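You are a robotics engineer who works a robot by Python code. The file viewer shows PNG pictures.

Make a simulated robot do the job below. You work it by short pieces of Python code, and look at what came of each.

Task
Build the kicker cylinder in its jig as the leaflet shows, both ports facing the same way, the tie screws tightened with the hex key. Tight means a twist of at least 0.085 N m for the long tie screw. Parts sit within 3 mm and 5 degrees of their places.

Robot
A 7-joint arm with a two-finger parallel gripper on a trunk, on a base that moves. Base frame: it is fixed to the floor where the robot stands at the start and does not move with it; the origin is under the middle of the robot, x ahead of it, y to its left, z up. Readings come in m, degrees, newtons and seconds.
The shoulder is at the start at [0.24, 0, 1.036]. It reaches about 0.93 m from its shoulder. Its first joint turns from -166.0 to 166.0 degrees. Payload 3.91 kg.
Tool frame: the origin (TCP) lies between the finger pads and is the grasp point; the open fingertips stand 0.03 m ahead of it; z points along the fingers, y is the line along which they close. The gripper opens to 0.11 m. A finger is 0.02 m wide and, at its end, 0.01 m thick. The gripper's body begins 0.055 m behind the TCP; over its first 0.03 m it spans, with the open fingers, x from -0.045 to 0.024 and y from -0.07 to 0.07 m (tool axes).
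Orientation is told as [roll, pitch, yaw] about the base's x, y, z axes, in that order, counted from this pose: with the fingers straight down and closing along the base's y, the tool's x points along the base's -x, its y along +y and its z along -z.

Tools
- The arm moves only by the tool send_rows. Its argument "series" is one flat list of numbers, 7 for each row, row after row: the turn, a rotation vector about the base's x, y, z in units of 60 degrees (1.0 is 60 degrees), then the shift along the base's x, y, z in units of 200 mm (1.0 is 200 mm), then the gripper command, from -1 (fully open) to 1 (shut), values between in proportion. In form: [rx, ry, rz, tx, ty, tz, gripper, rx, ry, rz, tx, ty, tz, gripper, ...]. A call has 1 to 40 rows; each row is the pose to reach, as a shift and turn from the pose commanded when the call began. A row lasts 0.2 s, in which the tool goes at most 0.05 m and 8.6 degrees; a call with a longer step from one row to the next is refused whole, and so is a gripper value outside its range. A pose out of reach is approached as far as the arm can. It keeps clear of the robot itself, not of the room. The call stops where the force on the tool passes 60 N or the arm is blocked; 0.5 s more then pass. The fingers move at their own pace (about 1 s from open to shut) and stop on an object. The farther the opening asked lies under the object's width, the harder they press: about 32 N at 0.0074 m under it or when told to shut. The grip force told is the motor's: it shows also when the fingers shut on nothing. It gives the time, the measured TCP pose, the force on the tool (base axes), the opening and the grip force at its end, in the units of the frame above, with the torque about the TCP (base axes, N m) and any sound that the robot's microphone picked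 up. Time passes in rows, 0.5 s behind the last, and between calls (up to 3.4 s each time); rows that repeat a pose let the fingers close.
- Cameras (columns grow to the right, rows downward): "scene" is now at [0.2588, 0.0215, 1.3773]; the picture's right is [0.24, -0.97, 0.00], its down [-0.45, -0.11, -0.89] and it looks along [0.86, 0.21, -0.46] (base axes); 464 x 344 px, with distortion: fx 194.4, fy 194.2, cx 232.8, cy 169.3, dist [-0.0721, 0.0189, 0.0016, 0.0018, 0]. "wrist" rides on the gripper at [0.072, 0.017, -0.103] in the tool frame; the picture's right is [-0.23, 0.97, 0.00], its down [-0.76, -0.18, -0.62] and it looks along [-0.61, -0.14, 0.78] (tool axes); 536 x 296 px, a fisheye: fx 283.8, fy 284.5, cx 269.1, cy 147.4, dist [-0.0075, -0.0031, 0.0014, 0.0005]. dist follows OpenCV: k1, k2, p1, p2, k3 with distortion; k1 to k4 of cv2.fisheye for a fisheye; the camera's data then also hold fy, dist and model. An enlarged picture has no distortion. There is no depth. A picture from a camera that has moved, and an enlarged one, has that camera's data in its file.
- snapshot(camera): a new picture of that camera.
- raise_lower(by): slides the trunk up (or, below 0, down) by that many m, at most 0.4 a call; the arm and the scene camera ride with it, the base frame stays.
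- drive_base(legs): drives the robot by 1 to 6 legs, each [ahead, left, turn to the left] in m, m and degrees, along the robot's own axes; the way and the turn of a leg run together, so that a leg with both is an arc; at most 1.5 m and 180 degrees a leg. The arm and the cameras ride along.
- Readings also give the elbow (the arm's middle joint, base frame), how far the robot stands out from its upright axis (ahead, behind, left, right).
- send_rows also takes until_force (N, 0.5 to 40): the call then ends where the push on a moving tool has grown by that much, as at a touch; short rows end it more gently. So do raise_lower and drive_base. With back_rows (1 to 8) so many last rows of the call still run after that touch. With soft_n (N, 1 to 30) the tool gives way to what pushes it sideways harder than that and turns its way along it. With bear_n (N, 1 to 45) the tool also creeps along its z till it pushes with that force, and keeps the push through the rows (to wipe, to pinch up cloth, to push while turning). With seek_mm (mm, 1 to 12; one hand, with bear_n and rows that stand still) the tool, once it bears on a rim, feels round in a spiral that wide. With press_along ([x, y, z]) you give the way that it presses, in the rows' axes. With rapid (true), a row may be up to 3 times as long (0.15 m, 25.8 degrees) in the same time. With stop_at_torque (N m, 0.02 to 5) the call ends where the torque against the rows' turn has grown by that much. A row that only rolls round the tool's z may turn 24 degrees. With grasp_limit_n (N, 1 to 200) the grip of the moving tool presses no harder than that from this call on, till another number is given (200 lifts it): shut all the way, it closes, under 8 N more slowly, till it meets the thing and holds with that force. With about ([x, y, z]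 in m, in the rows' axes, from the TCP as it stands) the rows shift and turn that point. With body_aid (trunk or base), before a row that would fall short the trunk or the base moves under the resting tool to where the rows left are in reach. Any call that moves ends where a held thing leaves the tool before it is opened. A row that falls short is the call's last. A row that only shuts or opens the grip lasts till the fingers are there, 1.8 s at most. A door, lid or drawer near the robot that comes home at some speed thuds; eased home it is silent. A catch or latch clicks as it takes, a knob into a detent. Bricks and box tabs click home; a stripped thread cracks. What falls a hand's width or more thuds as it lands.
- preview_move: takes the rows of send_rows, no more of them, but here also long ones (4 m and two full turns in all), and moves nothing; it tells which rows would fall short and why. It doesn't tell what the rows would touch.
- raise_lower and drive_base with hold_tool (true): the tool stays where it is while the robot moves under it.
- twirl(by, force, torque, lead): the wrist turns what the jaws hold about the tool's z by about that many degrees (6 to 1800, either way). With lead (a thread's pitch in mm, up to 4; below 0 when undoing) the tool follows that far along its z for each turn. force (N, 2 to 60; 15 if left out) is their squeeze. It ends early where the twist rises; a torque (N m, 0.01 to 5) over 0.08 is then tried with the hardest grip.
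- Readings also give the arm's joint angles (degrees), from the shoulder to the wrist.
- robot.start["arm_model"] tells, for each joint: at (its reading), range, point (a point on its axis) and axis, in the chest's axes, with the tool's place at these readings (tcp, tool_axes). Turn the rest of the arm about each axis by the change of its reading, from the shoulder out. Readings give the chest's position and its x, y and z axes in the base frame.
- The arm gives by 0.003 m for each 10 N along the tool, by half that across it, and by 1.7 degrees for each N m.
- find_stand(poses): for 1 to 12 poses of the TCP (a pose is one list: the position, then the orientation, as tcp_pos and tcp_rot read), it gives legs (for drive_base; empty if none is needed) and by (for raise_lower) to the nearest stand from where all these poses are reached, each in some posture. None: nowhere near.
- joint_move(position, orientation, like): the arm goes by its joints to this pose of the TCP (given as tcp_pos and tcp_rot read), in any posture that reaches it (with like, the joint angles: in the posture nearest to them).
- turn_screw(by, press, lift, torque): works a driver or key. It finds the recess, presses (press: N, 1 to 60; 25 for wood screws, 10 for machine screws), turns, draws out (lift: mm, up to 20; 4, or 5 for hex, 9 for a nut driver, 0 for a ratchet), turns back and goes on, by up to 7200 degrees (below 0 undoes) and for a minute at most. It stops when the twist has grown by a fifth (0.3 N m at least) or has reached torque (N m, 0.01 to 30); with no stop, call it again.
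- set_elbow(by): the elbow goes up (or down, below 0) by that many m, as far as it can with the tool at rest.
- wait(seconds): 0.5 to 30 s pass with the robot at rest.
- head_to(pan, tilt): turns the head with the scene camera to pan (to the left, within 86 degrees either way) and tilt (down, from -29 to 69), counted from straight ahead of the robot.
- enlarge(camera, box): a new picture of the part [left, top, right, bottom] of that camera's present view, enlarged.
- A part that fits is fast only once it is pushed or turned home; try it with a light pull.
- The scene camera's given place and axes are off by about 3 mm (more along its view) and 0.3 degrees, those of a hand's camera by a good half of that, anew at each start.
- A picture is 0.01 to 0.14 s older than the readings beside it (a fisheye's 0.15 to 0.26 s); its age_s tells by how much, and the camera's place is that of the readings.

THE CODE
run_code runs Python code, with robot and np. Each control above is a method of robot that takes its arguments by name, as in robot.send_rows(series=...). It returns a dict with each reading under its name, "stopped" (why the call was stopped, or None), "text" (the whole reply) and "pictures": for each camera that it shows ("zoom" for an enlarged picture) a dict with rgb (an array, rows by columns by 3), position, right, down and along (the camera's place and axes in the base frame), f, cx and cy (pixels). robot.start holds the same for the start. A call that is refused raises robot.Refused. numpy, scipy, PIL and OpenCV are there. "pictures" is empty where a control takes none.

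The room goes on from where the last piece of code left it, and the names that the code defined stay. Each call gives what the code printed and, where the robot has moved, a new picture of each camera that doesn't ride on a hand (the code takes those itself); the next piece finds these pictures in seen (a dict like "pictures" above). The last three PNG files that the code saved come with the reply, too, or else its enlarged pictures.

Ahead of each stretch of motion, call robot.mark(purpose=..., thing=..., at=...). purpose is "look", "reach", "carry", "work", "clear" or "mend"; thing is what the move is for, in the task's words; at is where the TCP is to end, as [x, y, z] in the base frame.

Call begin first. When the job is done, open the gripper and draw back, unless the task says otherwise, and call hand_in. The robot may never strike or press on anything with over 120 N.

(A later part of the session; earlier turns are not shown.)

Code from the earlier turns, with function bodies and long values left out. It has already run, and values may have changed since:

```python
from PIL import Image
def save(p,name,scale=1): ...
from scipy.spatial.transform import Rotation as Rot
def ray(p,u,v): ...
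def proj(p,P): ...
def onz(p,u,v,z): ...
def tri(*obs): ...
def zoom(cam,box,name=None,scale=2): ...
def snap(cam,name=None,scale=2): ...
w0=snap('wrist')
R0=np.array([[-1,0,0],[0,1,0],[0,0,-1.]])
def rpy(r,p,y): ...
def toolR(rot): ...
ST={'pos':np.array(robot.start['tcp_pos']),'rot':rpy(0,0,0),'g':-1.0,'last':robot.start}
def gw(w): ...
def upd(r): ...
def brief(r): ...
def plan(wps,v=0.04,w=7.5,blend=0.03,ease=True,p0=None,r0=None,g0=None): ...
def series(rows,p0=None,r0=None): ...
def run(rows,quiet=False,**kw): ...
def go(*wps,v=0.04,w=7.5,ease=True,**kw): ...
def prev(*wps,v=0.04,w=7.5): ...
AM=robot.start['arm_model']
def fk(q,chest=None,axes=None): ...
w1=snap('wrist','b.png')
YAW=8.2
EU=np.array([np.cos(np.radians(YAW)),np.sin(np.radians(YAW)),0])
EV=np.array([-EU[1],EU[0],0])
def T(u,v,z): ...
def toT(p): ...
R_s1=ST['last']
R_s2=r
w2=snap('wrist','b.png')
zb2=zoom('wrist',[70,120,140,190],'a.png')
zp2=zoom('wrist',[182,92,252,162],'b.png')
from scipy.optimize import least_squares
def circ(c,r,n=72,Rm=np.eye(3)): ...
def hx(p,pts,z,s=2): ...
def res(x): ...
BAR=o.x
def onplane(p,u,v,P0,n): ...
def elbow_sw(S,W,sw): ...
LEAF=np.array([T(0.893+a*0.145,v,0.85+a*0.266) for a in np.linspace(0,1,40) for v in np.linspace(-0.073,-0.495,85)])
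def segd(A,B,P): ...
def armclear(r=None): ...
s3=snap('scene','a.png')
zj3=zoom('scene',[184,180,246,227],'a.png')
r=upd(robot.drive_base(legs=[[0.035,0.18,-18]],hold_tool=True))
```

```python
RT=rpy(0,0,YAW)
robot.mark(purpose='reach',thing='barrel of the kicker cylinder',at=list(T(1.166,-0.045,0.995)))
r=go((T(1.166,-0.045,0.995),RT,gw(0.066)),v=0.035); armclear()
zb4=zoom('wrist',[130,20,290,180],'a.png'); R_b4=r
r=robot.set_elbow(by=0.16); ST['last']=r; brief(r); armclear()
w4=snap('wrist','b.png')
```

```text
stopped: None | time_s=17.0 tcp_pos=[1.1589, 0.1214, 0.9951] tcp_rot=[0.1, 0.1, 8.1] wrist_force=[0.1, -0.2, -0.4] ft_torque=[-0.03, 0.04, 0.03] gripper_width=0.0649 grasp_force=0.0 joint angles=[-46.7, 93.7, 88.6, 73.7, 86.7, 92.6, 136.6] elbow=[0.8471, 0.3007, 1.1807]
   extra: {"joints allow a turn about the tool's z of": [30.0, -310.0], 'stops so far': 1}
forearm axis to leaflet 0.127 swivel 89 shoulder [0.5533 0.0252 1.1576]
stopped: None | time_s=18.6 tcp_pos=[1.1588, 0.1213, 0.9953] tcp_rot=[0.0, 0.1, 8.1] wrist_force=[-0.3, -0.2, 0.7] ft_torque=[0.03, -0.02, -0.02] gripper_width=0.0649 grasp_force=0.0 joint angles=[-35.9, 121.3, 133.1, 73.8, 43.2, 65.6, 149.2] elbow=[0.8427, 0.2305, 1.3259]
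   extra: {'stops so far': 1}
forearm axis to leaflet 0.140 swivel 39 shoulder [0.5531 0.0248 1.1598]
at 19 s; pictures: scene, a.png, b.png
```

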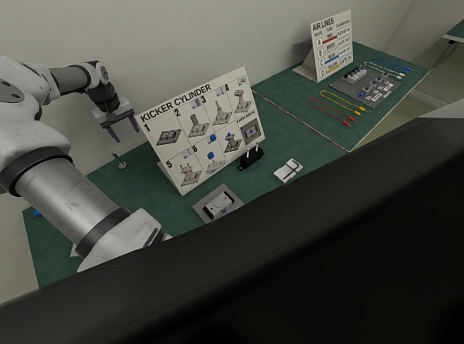

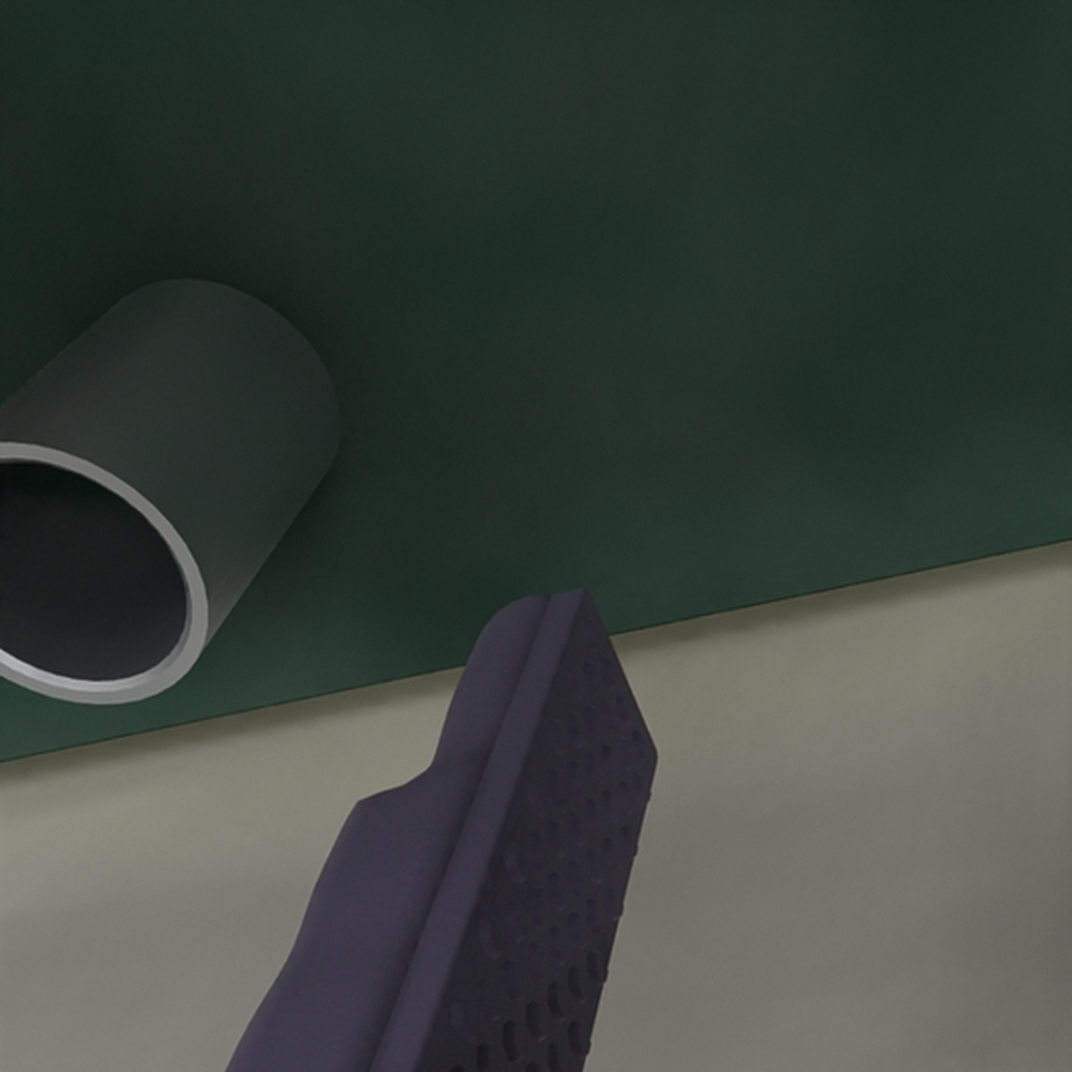

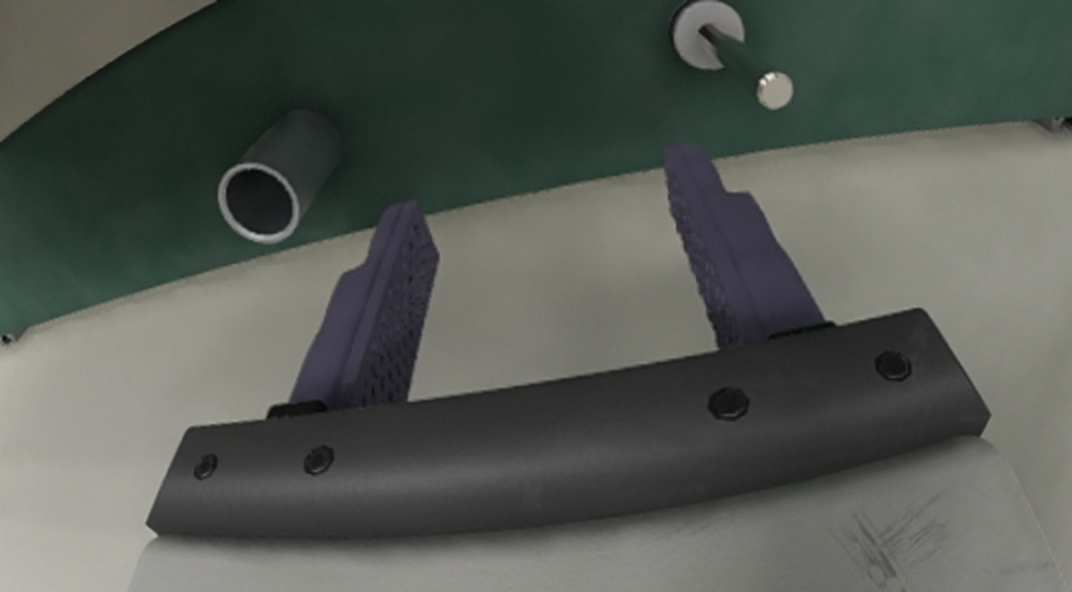

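```python
from scipy.ndimage import map_coordinates, gaussian_filter
from PIL import ImageDraw
def edges(p,pts3,search=6,sign=0,sig=1.0,chan=None,closed=True):
    """refine projected curve along its normals; sign>0: brighter inside"""
    im=p['rgb'].astype(float); im=im.mean(2) if chan is None else im@np.array(chan,float); im=gaussian_filter(im,sig)
    q=proj(p,pts3); t=(np.roll(q,-1,0)-np.roll(q,1,0)) if closed else np.gradient(q,axis=0); n=np.stack([t[:,1],-t[:,0]],1); n/=np.linalg.norm(n,axis=1)[:,None]
    if closed and np.mean(np.sum(n*(q-q.mean(0)),1))<0: n=-n
    s=np.arange(-search,search+.01,0.25); out=[];st=[]
    for a,b in zip(q,n):
        xy=a+s[:,None]*b; v=map_coordinates(im,[xy[:,1],xy[:,0]],order=3,mode='nearest',prefilter=False); g=-np.gradient(v,s)
        g=np.abs(g) if sign==0 else g*sign; k=int(np.argmax(g)); out.append(xy[k]); st.append(g[k] if 0<k<len(s)-1 and 1<xy[k,0]<im.shape[1]-2 and 1<xy[k,1]<im.shape[0]-2 else 0)
    return np.array(out),np.array(st)
def fitcirc(p,c,r,search=(8,4,2),sign=0,arc=None,fixr=False,thr=1.0,chan=None):
    c=np.array(c,float); ang=np.linspace(0,360,72,endpoint=False)
    m0=np.ones(72,bool) if arc is None else ((ang-arc[0])%360<=(arc[1]-arc[0])%360)
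    for s in search:
        e,st=edges(p,circ(c,r),s,sign,chan=chan); m=m0&(st>thr); P=np.array([onz(p,u,v,c[2]) for u,v in e[m]])[:,:2]
        o=least_squares(lambda x:np.linalg.norm(P-x[:2],axis=1)-(r if fixr else x[2]),[c[0],c[1],r],loss='cauchy',f_scale=0.00015,x_scale=0.001); c[:2]=o.x[:2]; r=r if fixr else o.x[2]
    return c,float(r),float(np.median(np.abs(o.fun))),int(m.sum())
def draw(p,curves,name,scale=2,pts=()):
    im=Image.fromarray(p['rgb']); im=im.resize((int(im.width*scale),int(im.height*scale)),Image.LANCZOS); d=ImageDraw.Draw(im)
    cols=['red','yellow','cyan','magenta','lime','orange']
    for i,cv in enumerate(curves):
        for u,v in (proj(p,cv)+.5)*scale-.5: d.ellipse([u-1,v-1,u+1,v+1],fill=cols[i%6])
    im.save(name)
def zoomat(cam,P,half,name=None,scale=2):
    s=snap(cam); u,v=proj(s,P)[0]; H,W=s['rgb'].shape[:2]; hv=half if cam=='wrist' else half*0.75
    u=np.clip(u,half,W-half); v=np.clip(v,hv,H-hv)
    return zoom(cam,[u-half,v-hv,u+half,v+hv],name,scale)
def camR(p): return np.stack([p['right'],p['down'],p['along']],1)
for w,rr in ((w0,robot.start),(w1,R_s1),(w2,R_s2),(w4,ST['last'])):
    Rt=toolR(rpy(*rr['tcp_rot'])); print(Rt.T@(w['position']-np.array(rr['tcp_pos'])),(Rt.T@camR(w)).T.ravel(), fk(rr['joint angles'],rr['chest position'],np.array(rr['chest axes']).T)[0]-rr['tcp_pos'])
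zb4=zoomat('wrist',[BAR[0],BAR[1],0.89],45)
o=fitcirc(zb4,[BAR[0],BAR[1],0.910],0.019,sign=1,search=(12,5,2)); print('barrel',o); 
o2=fitcirc(zb2,[BAR[0],BAR[1],0.910],0.019,sign=1); print('barrel before',o2)
print('tri',tri((zb4,*proj(zb4,o[0])[0]),(zb2,*proj(zb2,o2[0])[0])))
draw(zb4,[circ(o[0],o[1]),circ(o[0]-[0,0,.06],o[1])],'a.png')
zp4=zoomat('wrist',[1.1415,0.1966,0.91],40,'b.png')
zf4=zoom('wrist',[180,20,380,220],'c.png',2.5)
```

```text
[ 0.071   0.0179 -0.1044] [-0.2297  0.9733  0.0033 -0.7616 -0.1776 -0.6231 -0.6058 -0.1457  0.7821] [0.0008 0.0006 0.0011]
[ 0.0726  0.0166 -0.1032] [-0.2248  0.9743 -0.0006 -0.7611 -0.1761 -0.6243 -0.6085 -0.1398  0.7812] [ 0.0006 -0.0009 -0.0007]
[ 0.0719  0.017  -0.1037] [-0.2248  0.9744  0.001  -0.7627 -0.1753 -0.6225 -0.6066 -0.1408  0.7825] [ 0.0007 -0.0009  0.0014]
[ 0.0704  0.0173 -0.1035] [-0.2271  0.9738  0.0009 -0.7626 -0.1774 -0.6221 -0.6057 -0.142   0.7829] [ 0.001  -0.0008 -0.0003]
barrel (array([1.1787, 0.004 , 0.91  ]), 0.01906896662310116, 1.7708660130956802e-05, 72)
barrel before (array([1.1795, 0.0044, 0.91  ]), 0.01906402821620771, 2.824678082331139e-05, 53)
tri (array([1.1785, 0.0051, 0.9111]), [0.0004314121426211223, 0.0004314121426211573])
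at 19 s; pictures: a.png, b.png, c.png
```

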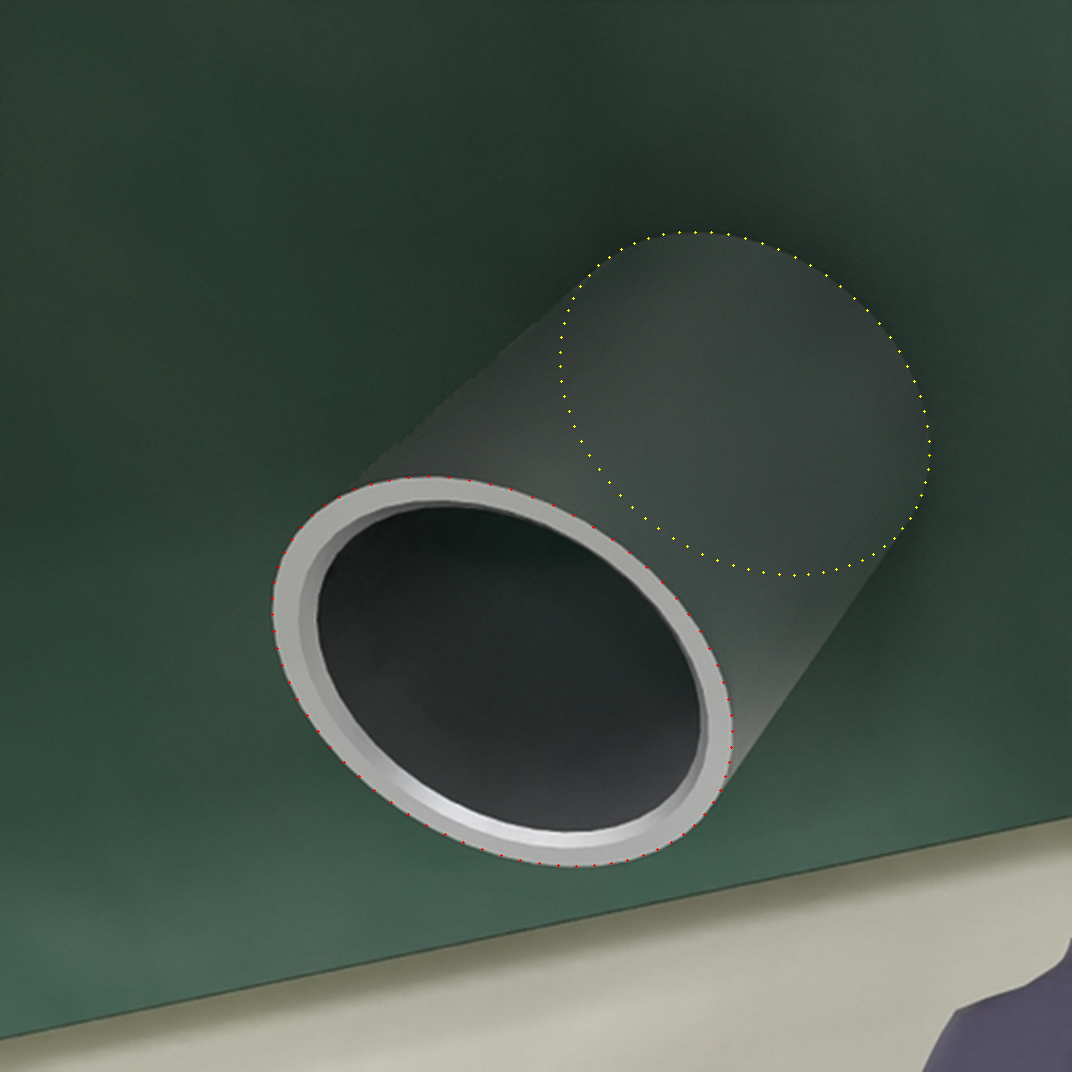

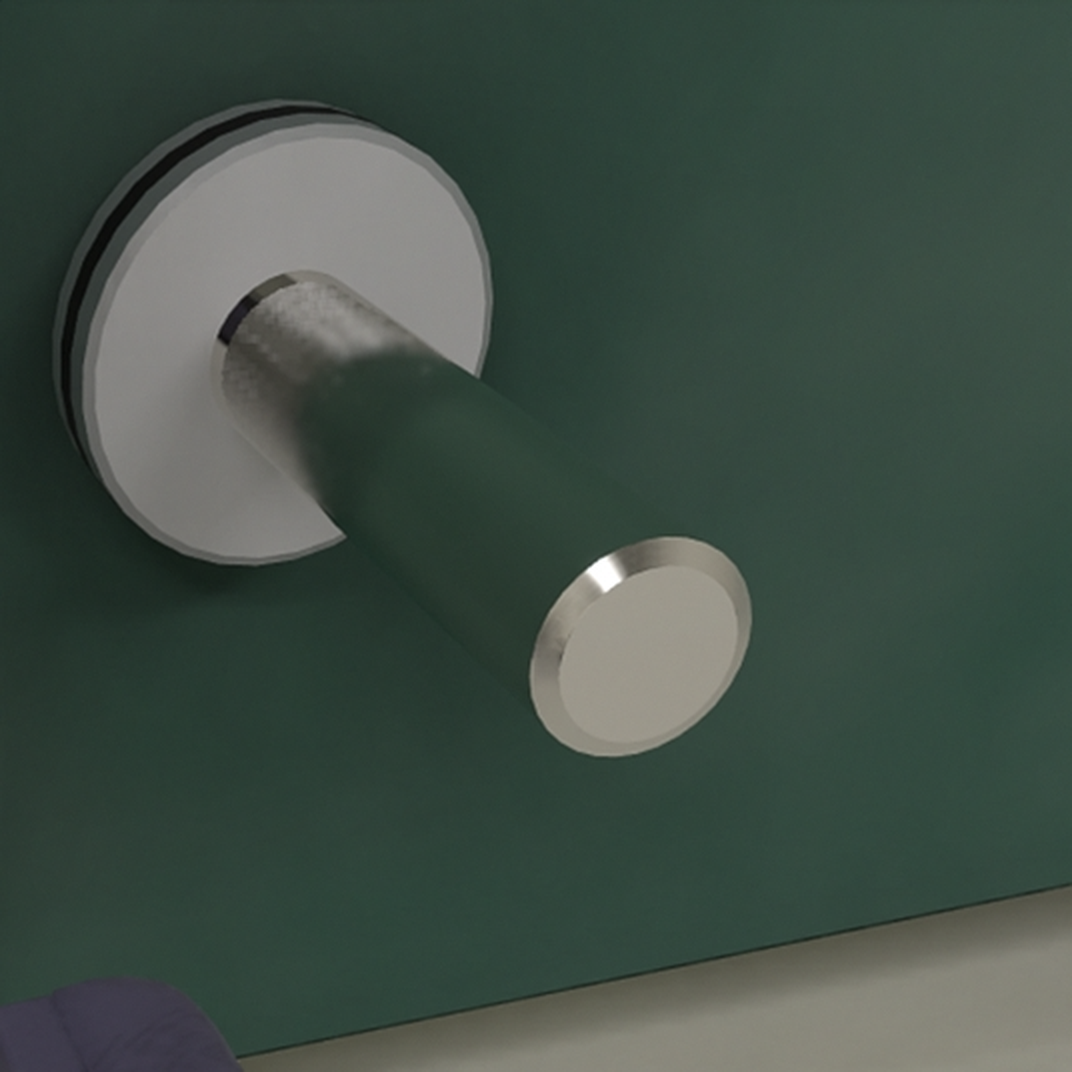

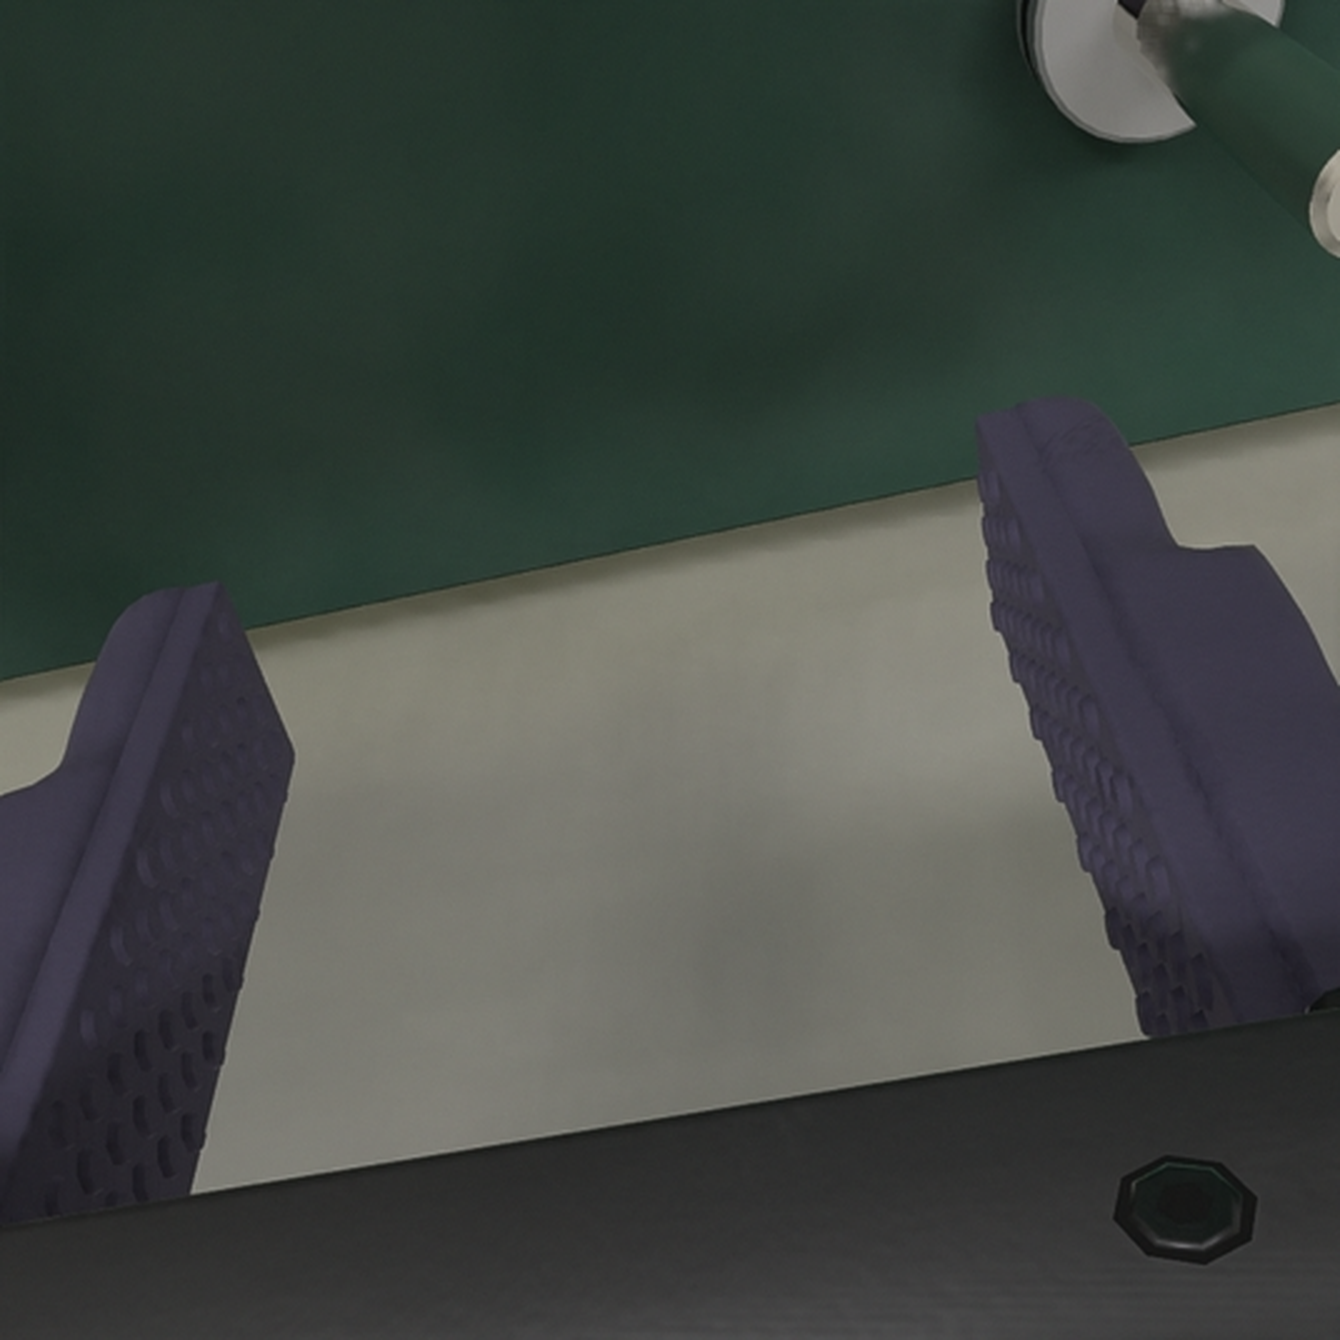

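```python
Rt0=np.array(AM['tool_axes']).T
def orth(M): U,_,V=np.linalg.svd(M); return U@V
CAM_P=np.array([0.0718,0.0171,-0.1034]); CAM_R=orth(Rt0.T@camR(w0))
def tcp_from(p):
    Rt=orth(camR(p))@CAM_R.T; return p['position']-Rt@CAM_P,Rt
def intool(p):
    q=dict(p); pos,Rt=tcp_from(p) if 'base' not in p else p['base']
    q['position']=Rt.T@(p['position']-pos)
    for k in('right','down','along'): q[k]=Rt.T@p[k]
    return q
print(camR(zf4).T,camR(w4).T)
_zoom=zoom
def zoom(cam,box,name=None,scale=2):
    p=_zoom(cam,box,name,scale); p['base']=tcp_from(snap('wrist')); return p
def where(pr=True):
    pos,Rt=tcp_from(snap('wrist')); e=Rot.from_matrix(Rt@R0.T).as_euler('xyz',degrees=True)
    if pr: print('true tcp',pos,'table',toT(pos),'rot',e,'| cmd',ST['pos'],ST['rot'].as_euler('xyz',degrees=True))
    return pos,Rt
where(); print(tcp_from(w1)[0])
zf4['base']=tcp_from(w4); q=intool(zf4)
print(hx(q,[(219,582),(295,756),(975,414)],0.03,2.5))
for z in (0.938,0.939,0.940): print(fitcirc(zp4,[1.141,0.1962,z],0.006,sign=1,search=(14,5,2)),fitcirc(zp2,[1.1415,0.1966,z],0.006,sign=1,search=(6,3,2),arc=(90,280)))
print(fitcirc(zp4,[1.141,0.1962,0.8615],0.0155,sign=1,search=(8,4,2)),fitcirc(zp2,[1.141,0.1962,0.8615],0.0155,sign=1,search=(8,4,2)))
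prev((T(1.167,-0.164,0.955),RT,None),(T(1.167,-0.164,0.91),RT,None),v=0.025)
```

```text
[[ 0.0876  0.9961 -0.0013]
 [ 0.7811 -0.068   0.6208]
 [ 0.6183 -0.0554 -0.784 ]] [[ 0.0876  0.9961 -0.0013]
 [ 0.7811 -0.068   0.6208]
 [ 0.6183 -0.0554 -0.784 ]]
true tcp [1.16   0.1218 0.9953] table [ 1.1655 -0.0449  0.9953] rot [0.0547 0.1476 8.1407] | cmd [1.1605 0.1218 0.995 ] [ 0.  -0.   8.2]
[0.7382 0.2214 1.0799]
[[ 0.0077 -0.0322  0.03  ]
 [-0.0117 -0.0319  0.03  ]
 [ 0.0083  0.035   0.03  ]]
(array([1.1407, 0.1967, 0.938 ]), 0.006054294916208671, 1.3311304648407855e-05, 72) (array([1.1421, 0.1964, 0.938 ]), 0.006054732947132405, 7.323480135080183e-06, 38)
(array([1.1404, 0.1963, 0.939 ]), 0.006015813021394186, 1.2950785796696663e-05, 72) (array([1.1413, 0.1968, 0.939 ]), 0.006015887249234374, 8.352761971463455e-06, 38)
(array([1.1401, 0.1958, 0.94  ]), 0.005978183163849784, 1.2680917181354025e-05, 72) (array([1.1405, 0.1972, 0.94  ]), 0.006001471776259989, 6.808323902475662e-06, 38)
(array([1.1409, 0.1967, 0.8615]), 0.015811509155304167, 2.0718151050026085e-05, 61) (array([1.1424, 0.1963, 0.8615]), 0.01574826228062972, 3.65131452983343e-05, 63)
9 rows: every row is in reach
at 19 s; pictures: scene
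```

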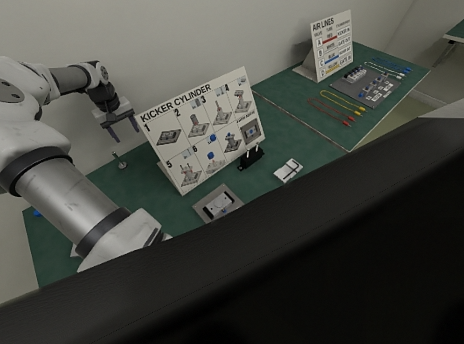

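```python
robot.mark(purpose='reach',thing='barrel of the kicker cylinder',at=list(T(1.166,-0.1656,0.912)))
r=go((T(1.166,-0.1656,0.957),RT,None),v=0.025); armclear(); where()
zb5=zoomat('wrist',[1.178,0.003,0.895],60,'a.png')
o=fitcirc(zb5,[1.1787,0.004,0.910],0.019,sign=1,search=(12,5,2)); print('barrel',o,toT(o[0]))
zz=zoom('scene',[70,40,230,160],'b.png')
```

```text
stopped: None | time_s=20.5 tcp_pos=[1.177, 0.0026, 0.9567] tcp_rot=[0.1, 0.2, 8.1] wrist_force=[-0.2, 0.4, -0.5] ft_torque=[-0.03, 0.02, 0.02] gripper_width=0.0649 grasp_force=0.1 joint angles=[-27.8, 107.6, 118.6, 66.2, 61.0, 73.1, 134.3] elbow=[0.8841, 0.1924, 1.2498]
   extra: {"joints allow a turn about the tool's z of": [40.0, -310.0], 'stops so far': 1}
forearm axis to leaflet 0.084 swivel 57 shoulder [0.5532 0.0251 1.159 ]
true tcp [1.1759 0.0032 0.9564] table [ 1.1644 -0.1645  0.9564] rot [0.2126 0.2275 8.2076] | cmd [1.1777 0.0024 0.957 ] [0.  0.  8.2]
barrel (array([1.1768, 0.0032, 0.91  ]), 0.01891269693968199, 7.382002763142367e-06, 72) [ 1.1653 -0.1646  0.91  ]
at 21 s; pictures: scene, a.png, b.png
```

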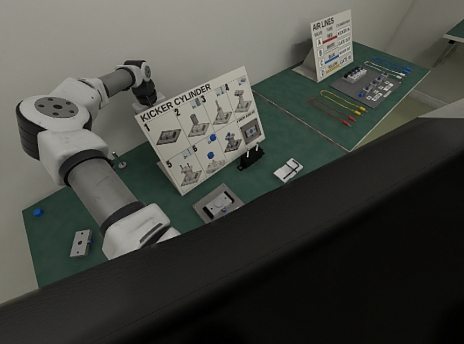

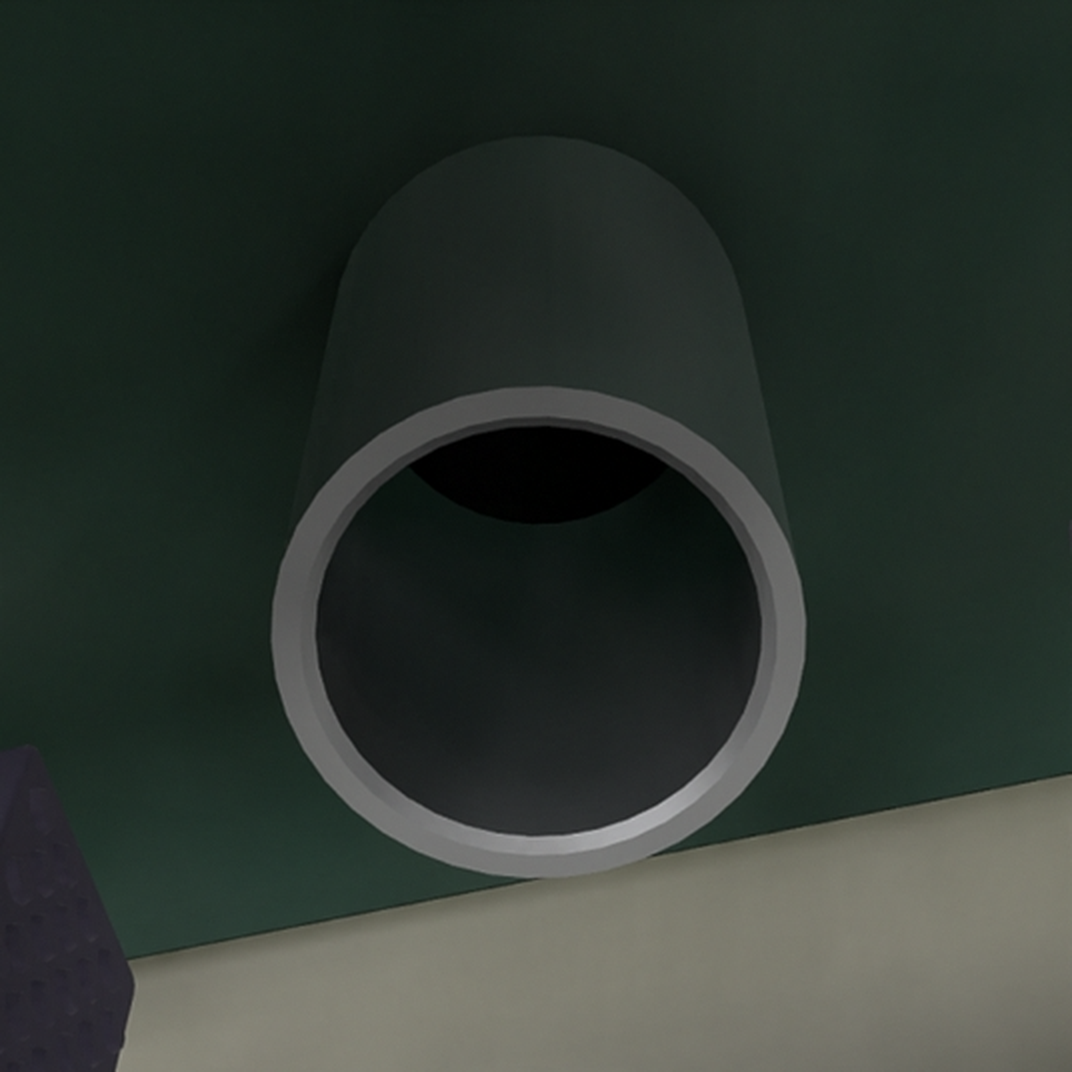

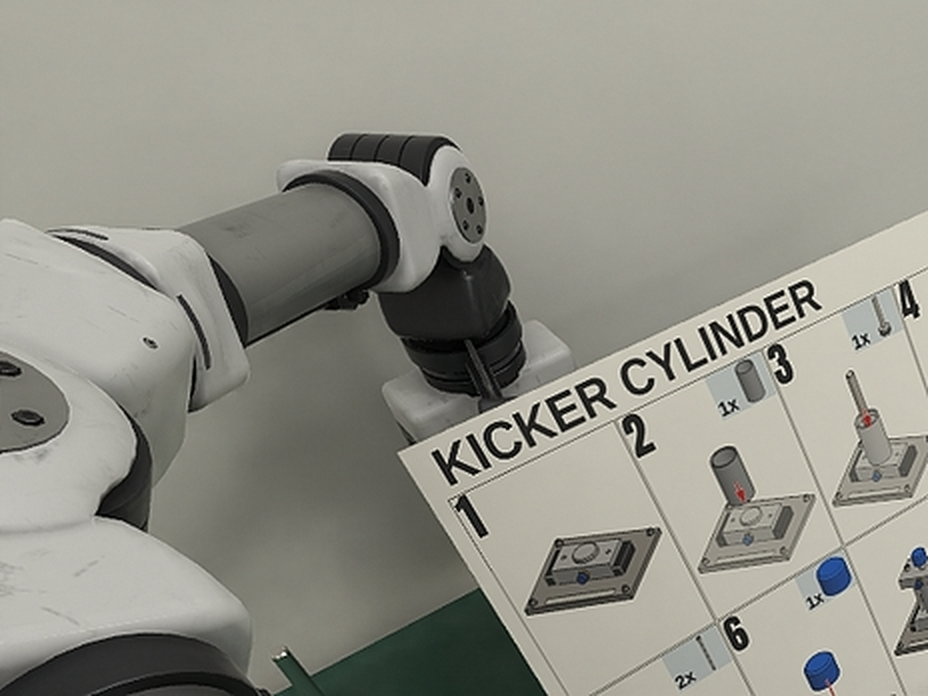

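```python
r=robot.set_elbow(by=0.06); ST['last']=r; brief(r); armclear(); where()
zb6=zoomat('wrist',[1.178,0.003,0.895],60)
o=fitcirc(zb6,[1.177,0.0032,0.9095],0.019,sign=1,search=(12,5,2)); print('barrel',o,toT(o[0]))
```

```text
stopped: None | time_s=21.8 tcp_pos=[1.1771, 0.003, 0.9571] tcp_rot=[0.0, 0.1, 8.1] wrist_force=[-0.2, 0.8, -0.9] ft_torque=[0.02, 0.0, 0.01] gripper_width=0.0649 grasp_force=0.1 joint angles=[-17.1, 118.7, 145.9, 66.3, 33.8, 62.0, 145.1] elbow=[0.8739, 0.1342, 1.3097]
   extra: {'stops so far': 1}
forearm axis to leaflet 0.099 swivel 29 shoulder [0.5532 0.0253 1.1591]
true tcp [1.1761 0.0036 0.9567] table [ 1.1646 -0.1642  0.9567] rot [0.1267 0.1613 8.1905] | cmd [1.1777 0.0024 0.957 ] [0.  0.  8.2]
barrel (array([1.1771, 0.0044, 0.9095]), 0.01901289494751692, 1.983209921886317e-05, 72) [ 1.1657 -0.1635  0.9095]
at 22 s; pictures: scene, 080_zoom.png
```

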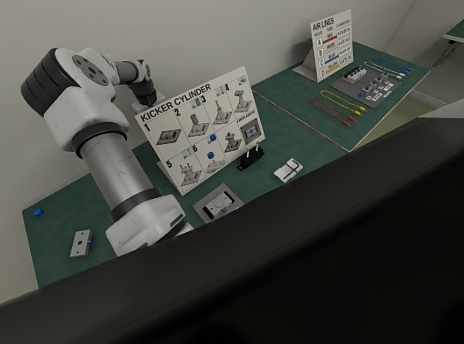

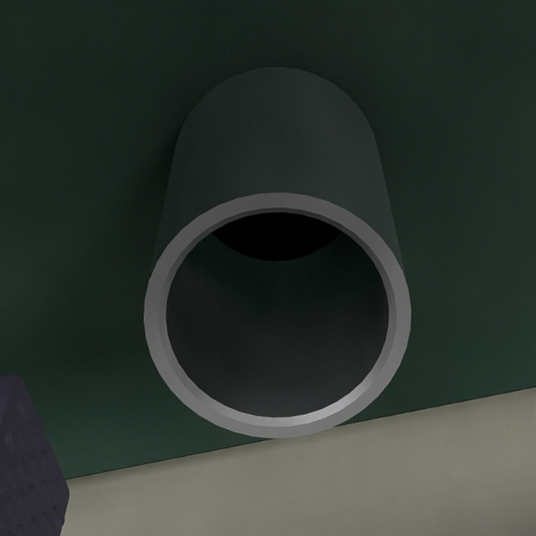

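```python
rows=plan([(T(1.166,-0.166,0.914),RT,gw(0.054))],v=0.025)
r=run(rows); armclear()
assert r['stopped'] is None and np.linalg.norm(r['wrist_force'])<3
r=run([(ST['pos'],RT,1.0)],grasp_limit_n=25); armclear(); G_bar=where()
zb7=zoom('wrist',[190,30,360,200],'a.png')
zz=zoom('scene',[70,40,230,160],'b.png')
```

```text
stopped: None | time_s=23.1 tcp_pos=[1.1777, 0.0024, 0.9127] tcp_rot=[0.1, 0.1, 8.1] wrist_force=[0.3, -0.3, 0.6] ft_torque=[-0.03, 0.05, 0.03] gripper_width=0.0538 grasp_force=0.1 joint angles=[-20.5, 111.6, 137.8, 65.6, 45.1, 61.8, 140.2] elbow=[0.8863, 0.1513, 1.2669]
   extra: {"joints allow a turn about the tool's z of": [40.0, -310.0], 'stops so far': 1}
forearm axis to leaflet 0.065 swivel 39 shoulder [0.5531 0.0251 1.1595]
stopped: None | time_s=24.4 tcp_pos=[1.178, 0.0027, 0.912] tcp_rot=[0.1, 0.2, 8.1] wrist_force=[0.2, -0.3, -0.7] ft_torque=[-0.01, 0.01, -0.02] gripper_width=0.0373 grasp_force=25.1 joint angles=[-20.5, 111.5, 137.9, 65.6, 45.1, 61.8, 140.2] elbow=[0.8863, 0.1513, 1.2669]
   extra: {'mean force': [-0.17, -0.36, -0.16], "joints allow a turn about the tool's z of": [40.0, -310.0], 'stops so far': 1}
forearm axis to leaflet 0.064 swivel 39 shoulder [0.5532 0.0251 1.1594]
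true tcp [1.1783 0.0036 0.9122] table [ 1.1668 -0.1645  0.9122] rot [0.1478 0.2525 8.1905] | cmd [1.1778 0.002  0.914 ] [0.  0.  8.2]
at 24 s; pictures: scene, a.png, b.png
```

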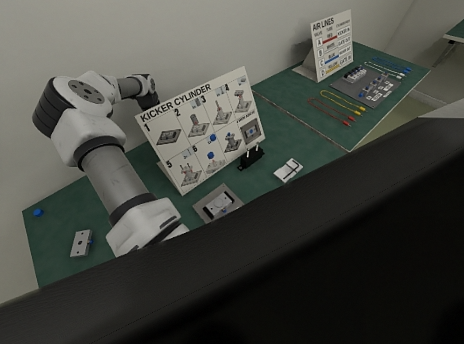

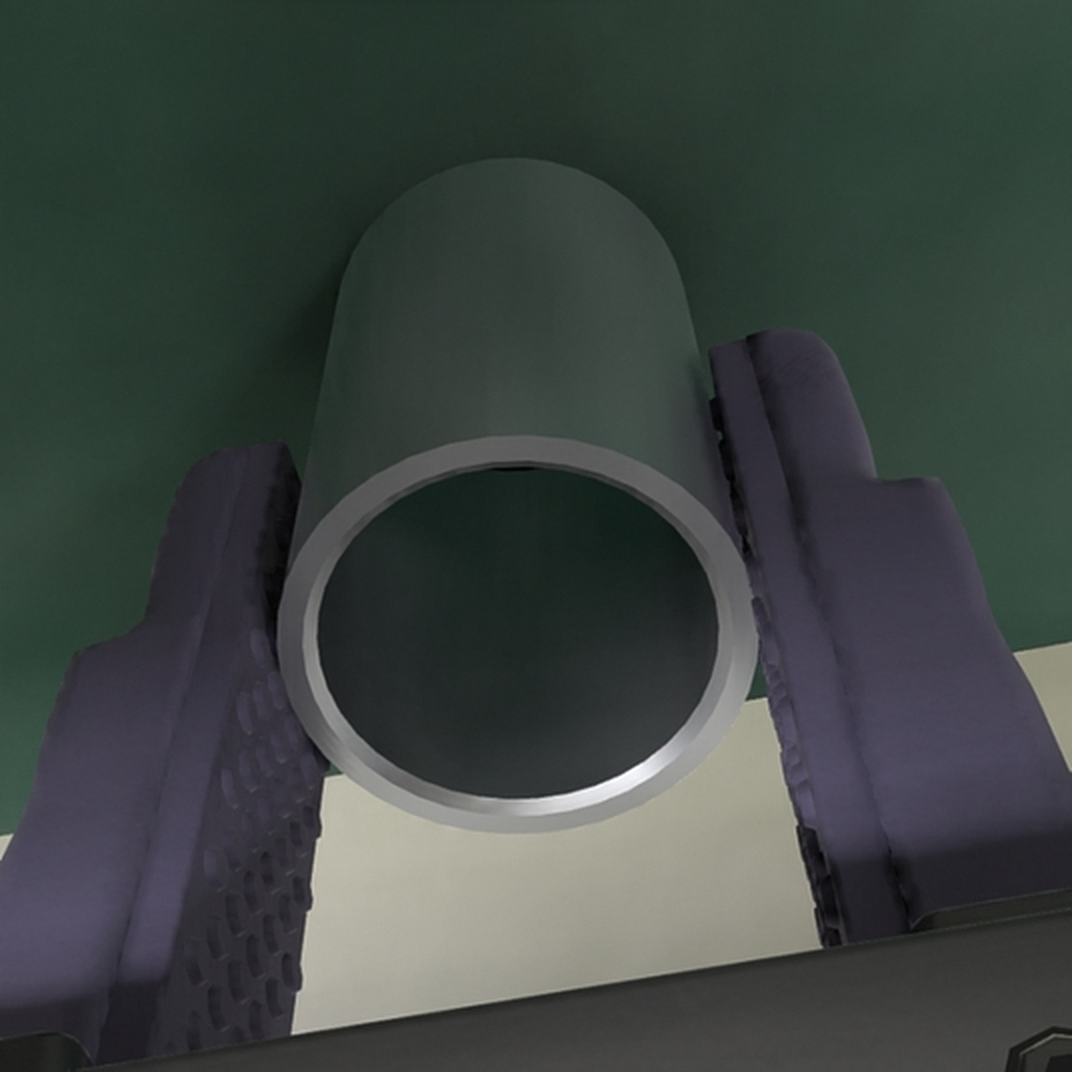

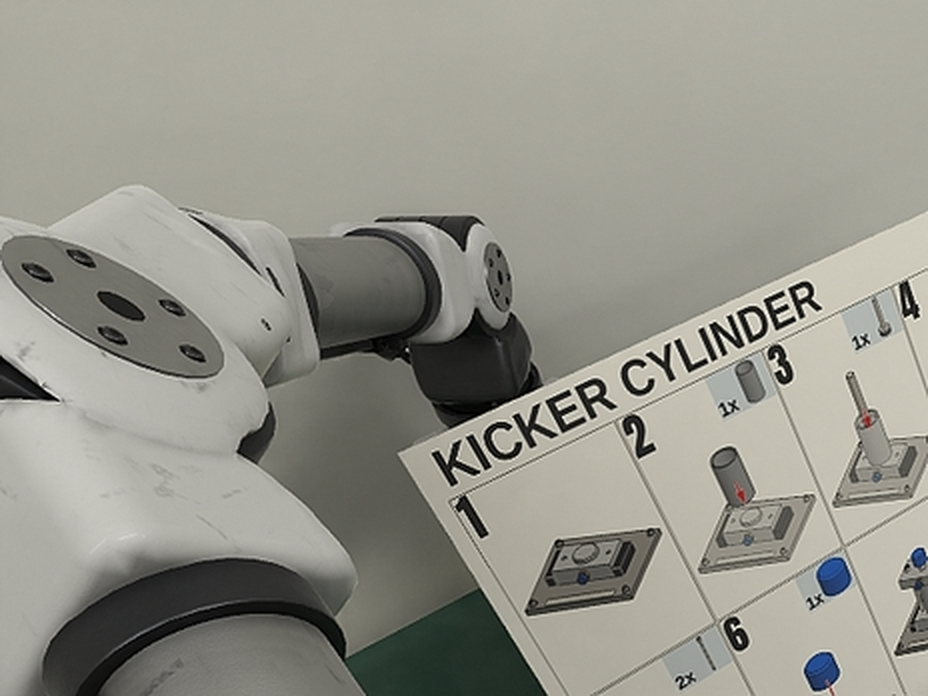

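```python
from scipy.spatial import cKDTree
def boxpts(x,y,z,st=0.008):
    return np.array(np.meshgrid(*[np.linspace(a,b,max(2,int((b-a)/st)+1)) for a,b in (x,y,z)])).reshape(3,-1).T
def handpts(w,held=None):
    P=[boxpts((-0.045,0.024),(-0.07,0.07),(-0.125,-0.055)),boxpts((-0.04,0.04),(-0.04,0.04),(-0.24,-0.125)),boxpts((0.06,0.101),(0.0,0.038),(-0.135,-0.092))]
    for s in(-1,1): P.append(boxpts((-0.01,0.01),sorted((s*w/2,s*(w/2+0.016))),(-0.055,0.03)))
    if held is not None: P.append(held)
    return np.vstack(P)
OBS={'leaflet':np.vstack([LEAF,LEAF+0.005*EU]),'piston':boxpts((1.135,1.147),(0.19,0.203),(0.85,0.94),0.004)}
def check(rows,held=None):
    out={}
    for k,O in OBS.items():
        t=cKDTree(O); out[k]=round(float(min(t.query(p+handpts((1-g)*0.055 if g<0.99 else 0.04,held)@toolR(r).T)[0].min() for p,r,g in rows)),3)
    print(len(rows),'rows; clearances',out)
JIG=np.array([0.789,-0.0333,0.877]); print(toT(JIG))
rows=plan([(T(1.169,-0.160,0.965),RT,None,0.025),(T(1.169,-0.02,1.035),RT,None),(T(1.06,0.06,1.035),RT,None),(T(0.92,0.035,1.02),RT,None),(JIG+[0.01,0.015,0.105],RT,None),(JIG+[0,0,0.085],RT,None,0.02)],v=0.04)
check(rows,boxpts((-.019,.019),(-.019,.019),(0,0.063)))
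print(robot.preview_move(series=series(rows))['text'])
q=intool(zb7)
for z in (0.001,0.002,0.003): print(fitcirc(q,[0,0.001,z],0.019,sign=0,search=(10,4,2)))
```

```text
[ 0.7762 -0.1455  0.877 ]
22 rows; clearances {'leaflet': 0.025, 'piston': 0.032}
every row is in reach
(array([-0.    ,  0.0018,  0.001 ]), 0.018839168656306016, 4.5762440941657725e-05, 70)
(array([-0.0007,  0.0017,  0.002 ]), 0.01901938983075437, 4.574915053227359e-05, 70)
(array([-0.0014,  0.0015,  0.003 ]), 0.019199271510556153, 4.57477314543802e-05, 70)
at 24 s; pictures: scene
```

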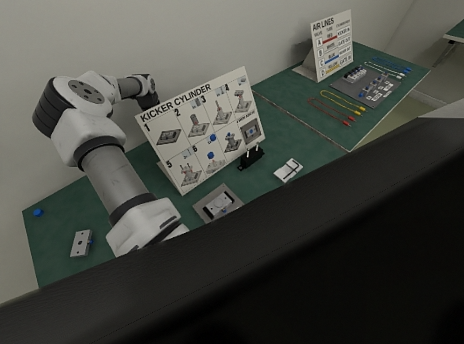

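```python
robot.mark(purpose='carry',thing='barrel of the kicker cylinder',at=list(JIG+[0,0,0.062]))
r=run(rows); armclear(); where()
zb8=zoom('wrist',[185,0,355,170],'a.png')
zs8=zoomat('scene',JIG+[0,0,0.02],30,'b.png')
```

```text
stopped: None | time_s=29.2 tcp_pos=[0.7881, -0.0348, 0.962] tcp_rot=[0.0, 0.0, 8.1] wrist_force=[0.2, 0.7, -0.7] ft_torque=[0.01, 0.02, 0.01] gripper_width=0.037 grasp_force=25.5 joint angles=[-51.5, 106.0, 93.2, 145.4, 83.3, 75.1, 71.0] elbow=[0.8196, 0.3169, 1.2541]
   extra: {"joints allow a turn about the tool's z of": [100.0, -240.0], 'stops so far': 1}
forearm axis to leaflet 0.247 swivel 74 shoulder [0.5535 0.0248 1.159 ]
true tcp [ 0.7886 -0.0332  0.9624] table [ 0.7758 -0.1453  0.9624] rot [ 0.1139 -0.0172  8.1918] | cmd [ 0.789  -0.0333  0.962 ] [0.  0.  8.2]
at 29 s; pictures: scene, a.png, b.png
```

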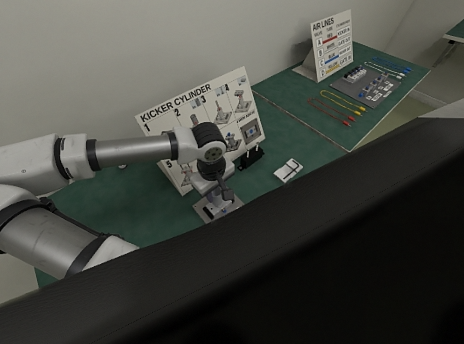

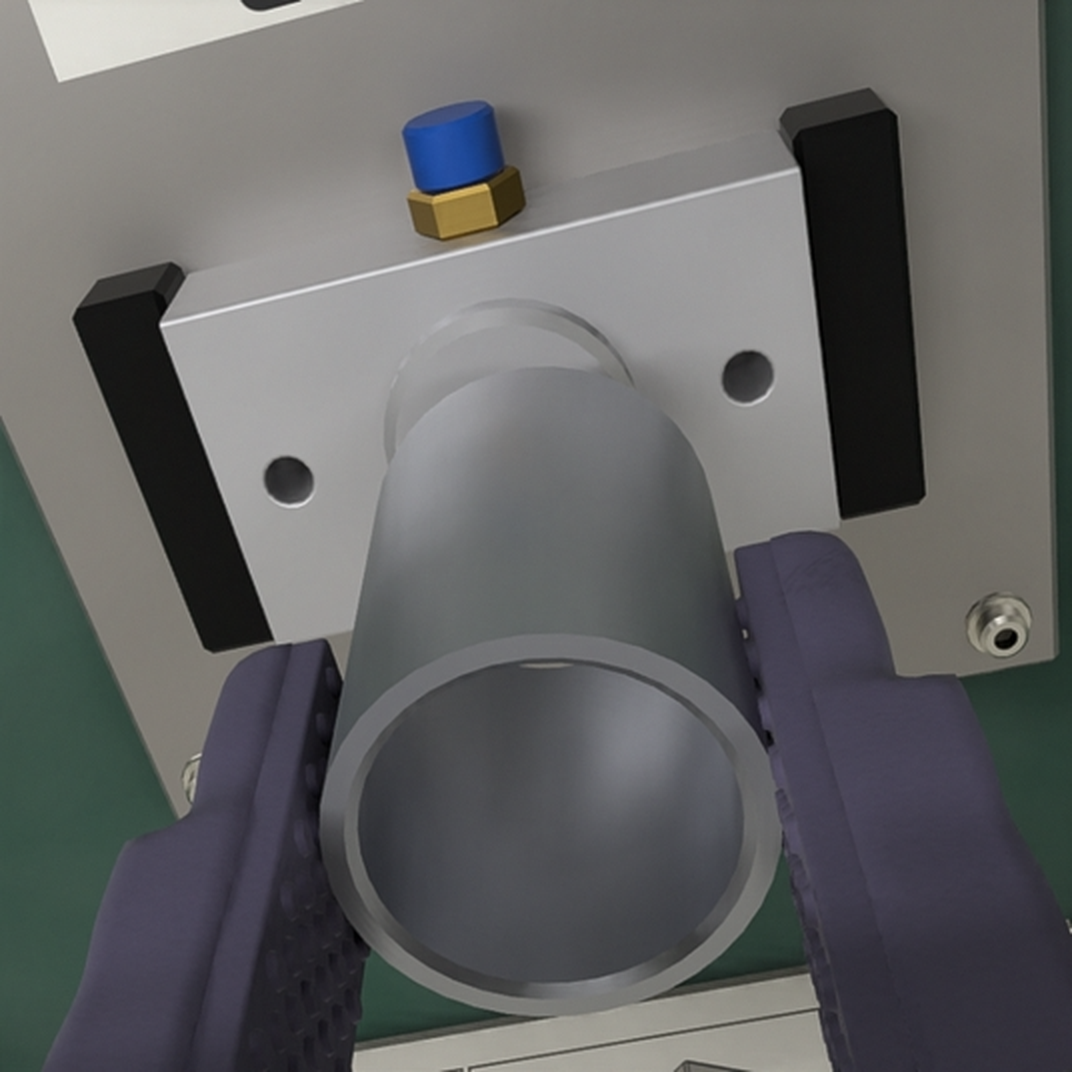

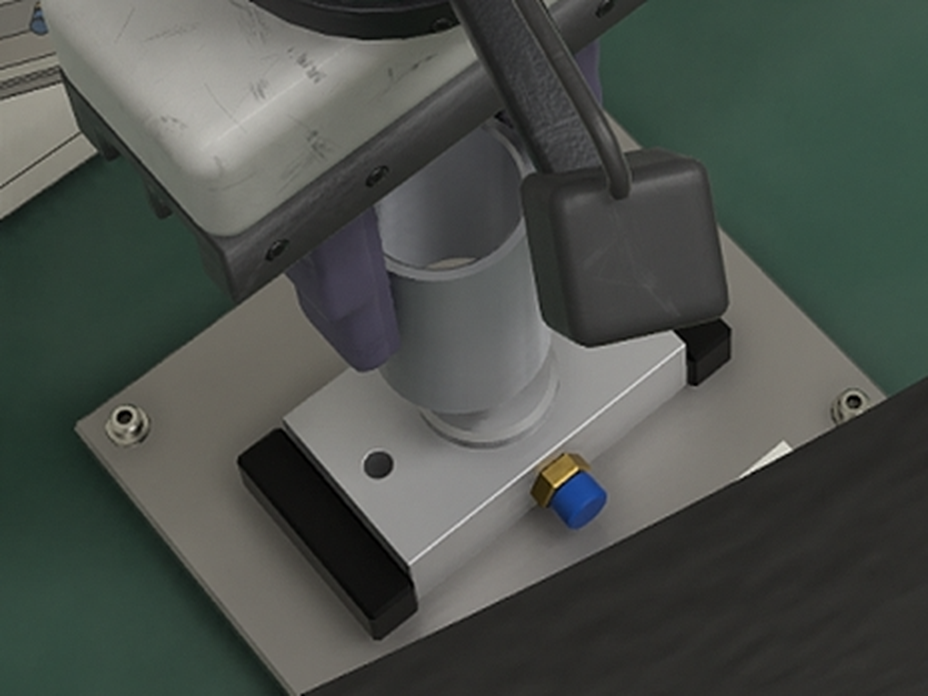

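```python
q=intool(zb8); pos,Rt=zb8['base']
ot=fitcirc(q,[-0.0007,0.0017,0.002],0.019,sign=0,search=(4,2)); print('top',ot)
ob=fitcirc(q,[-0.0007,0.0017,0.062],0.019,sign=0,search=(5,3,2),arc=(-60,85),fixr=True,thr=0.5); print('bot',ob, pos+Rt@ob[0])
for z in (0.875,0.876,0.877,0.878):
    a=fitcirc(zb8,hx(zb8,[(748,377)],z)[0],0.003,sign=-1,search=(3,2)); b=fitcirc(zb8,hx(zb8,[(289,481)],z)[0],0.003,sign=-1,search=(3,2))
    c=hx(zb8,[(162,324),(800,168)],z)
    print(z,a[1],b[1],'mid',(a[0]+b[0])/2,'dist',np.linalg.norm(a[0]-b[0]),'len',np.linalg.norm(c[0]-c[1]),'yaw',np.degrees(np.arctan2(-(a[0]-b[0])[0],(a[0]-b[0])[1])))
for z in (0.876,0.877):
    a=fitcirc(zj3,hx(zj3,[(361,421)],z)[0],0.003,sign=-1,search=(3,2)); b=fitcirc(zj3,hx(zj3,[(585,290)],z)[0],0.003,sign=-1,search=(3,2)); print('scene',z,(a[0]+b[0])/2,np.linalg.norm(a[0]-b[0]))
    a=fitcirc(zs8,hx(zs8,[(377,464)],z)[0],0.003,sign=-1,search=(3,2)); print('scene now',a[0]-0.029*EV)
sb=fitcirc(zs8,pos+Rt@ob[0],0.019,search=(6,3,2),arc=(80,225),fixr=True,thr=0.5); print('scene barrel bottom',sb)
draw(zs8,[circ(sb[0],0.019)],'b.png')
```

```text
top (array([-0.0007,  0.0017,  0.002 ]), 0.019024735917161813, 4.027387411827815e-05, 67)
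bot (array([-0.001 ,  0.0014,  0.062 ]), 0.019, 1.5020366755703202e-05, 27) [ 0.7894 -0.0315  0.9004]
0.875 0.003112343211228833 0.003096858688772021 mid [ 0.7863 -0.0349  0.875 ] dist 0.05839586204673339 len 0.07596440188608988 yaw 7.928908665866536
0.876 0.0030965252246694715 0.003081580362422106 mid [ 0.7859 -0.0349  0.876 ] dist 0.05809507856314615 len 0.0755662656078609 yaw 7.929919851332429
0.877 0.003081309342472934 0.0030646980372099667 mid [ 0.7855 -0.0349  0.877 ] dist 0.05778277220091223 len 0.07516812932963192 yaw 7.9317128666334105
0.878 0.0030646930894732446 0.003048766497344199 mid [ 0.7851 -0.0348  0.878 ] dist 0.05747507930602714 len 0.07476999305140293 yaw 7.935170493163364
scene 0.876 [ 0.7889 -0.0358  0.876 ] 0.05780129830821886
scene now [ 0.7893 -0.0364  0.876 ]
scene 0.877 [ 0.7884 -0.0356  0.877 ] 0.05769260982943328
scene now [ 0.7888 -0.0362  0.877 ]
scene barrel bottom (array([ 0.7894, -0.0306,  0.9004]), 0.019, 0.0002504086342147438, 19)
at 29 s; pictures: b.png
```

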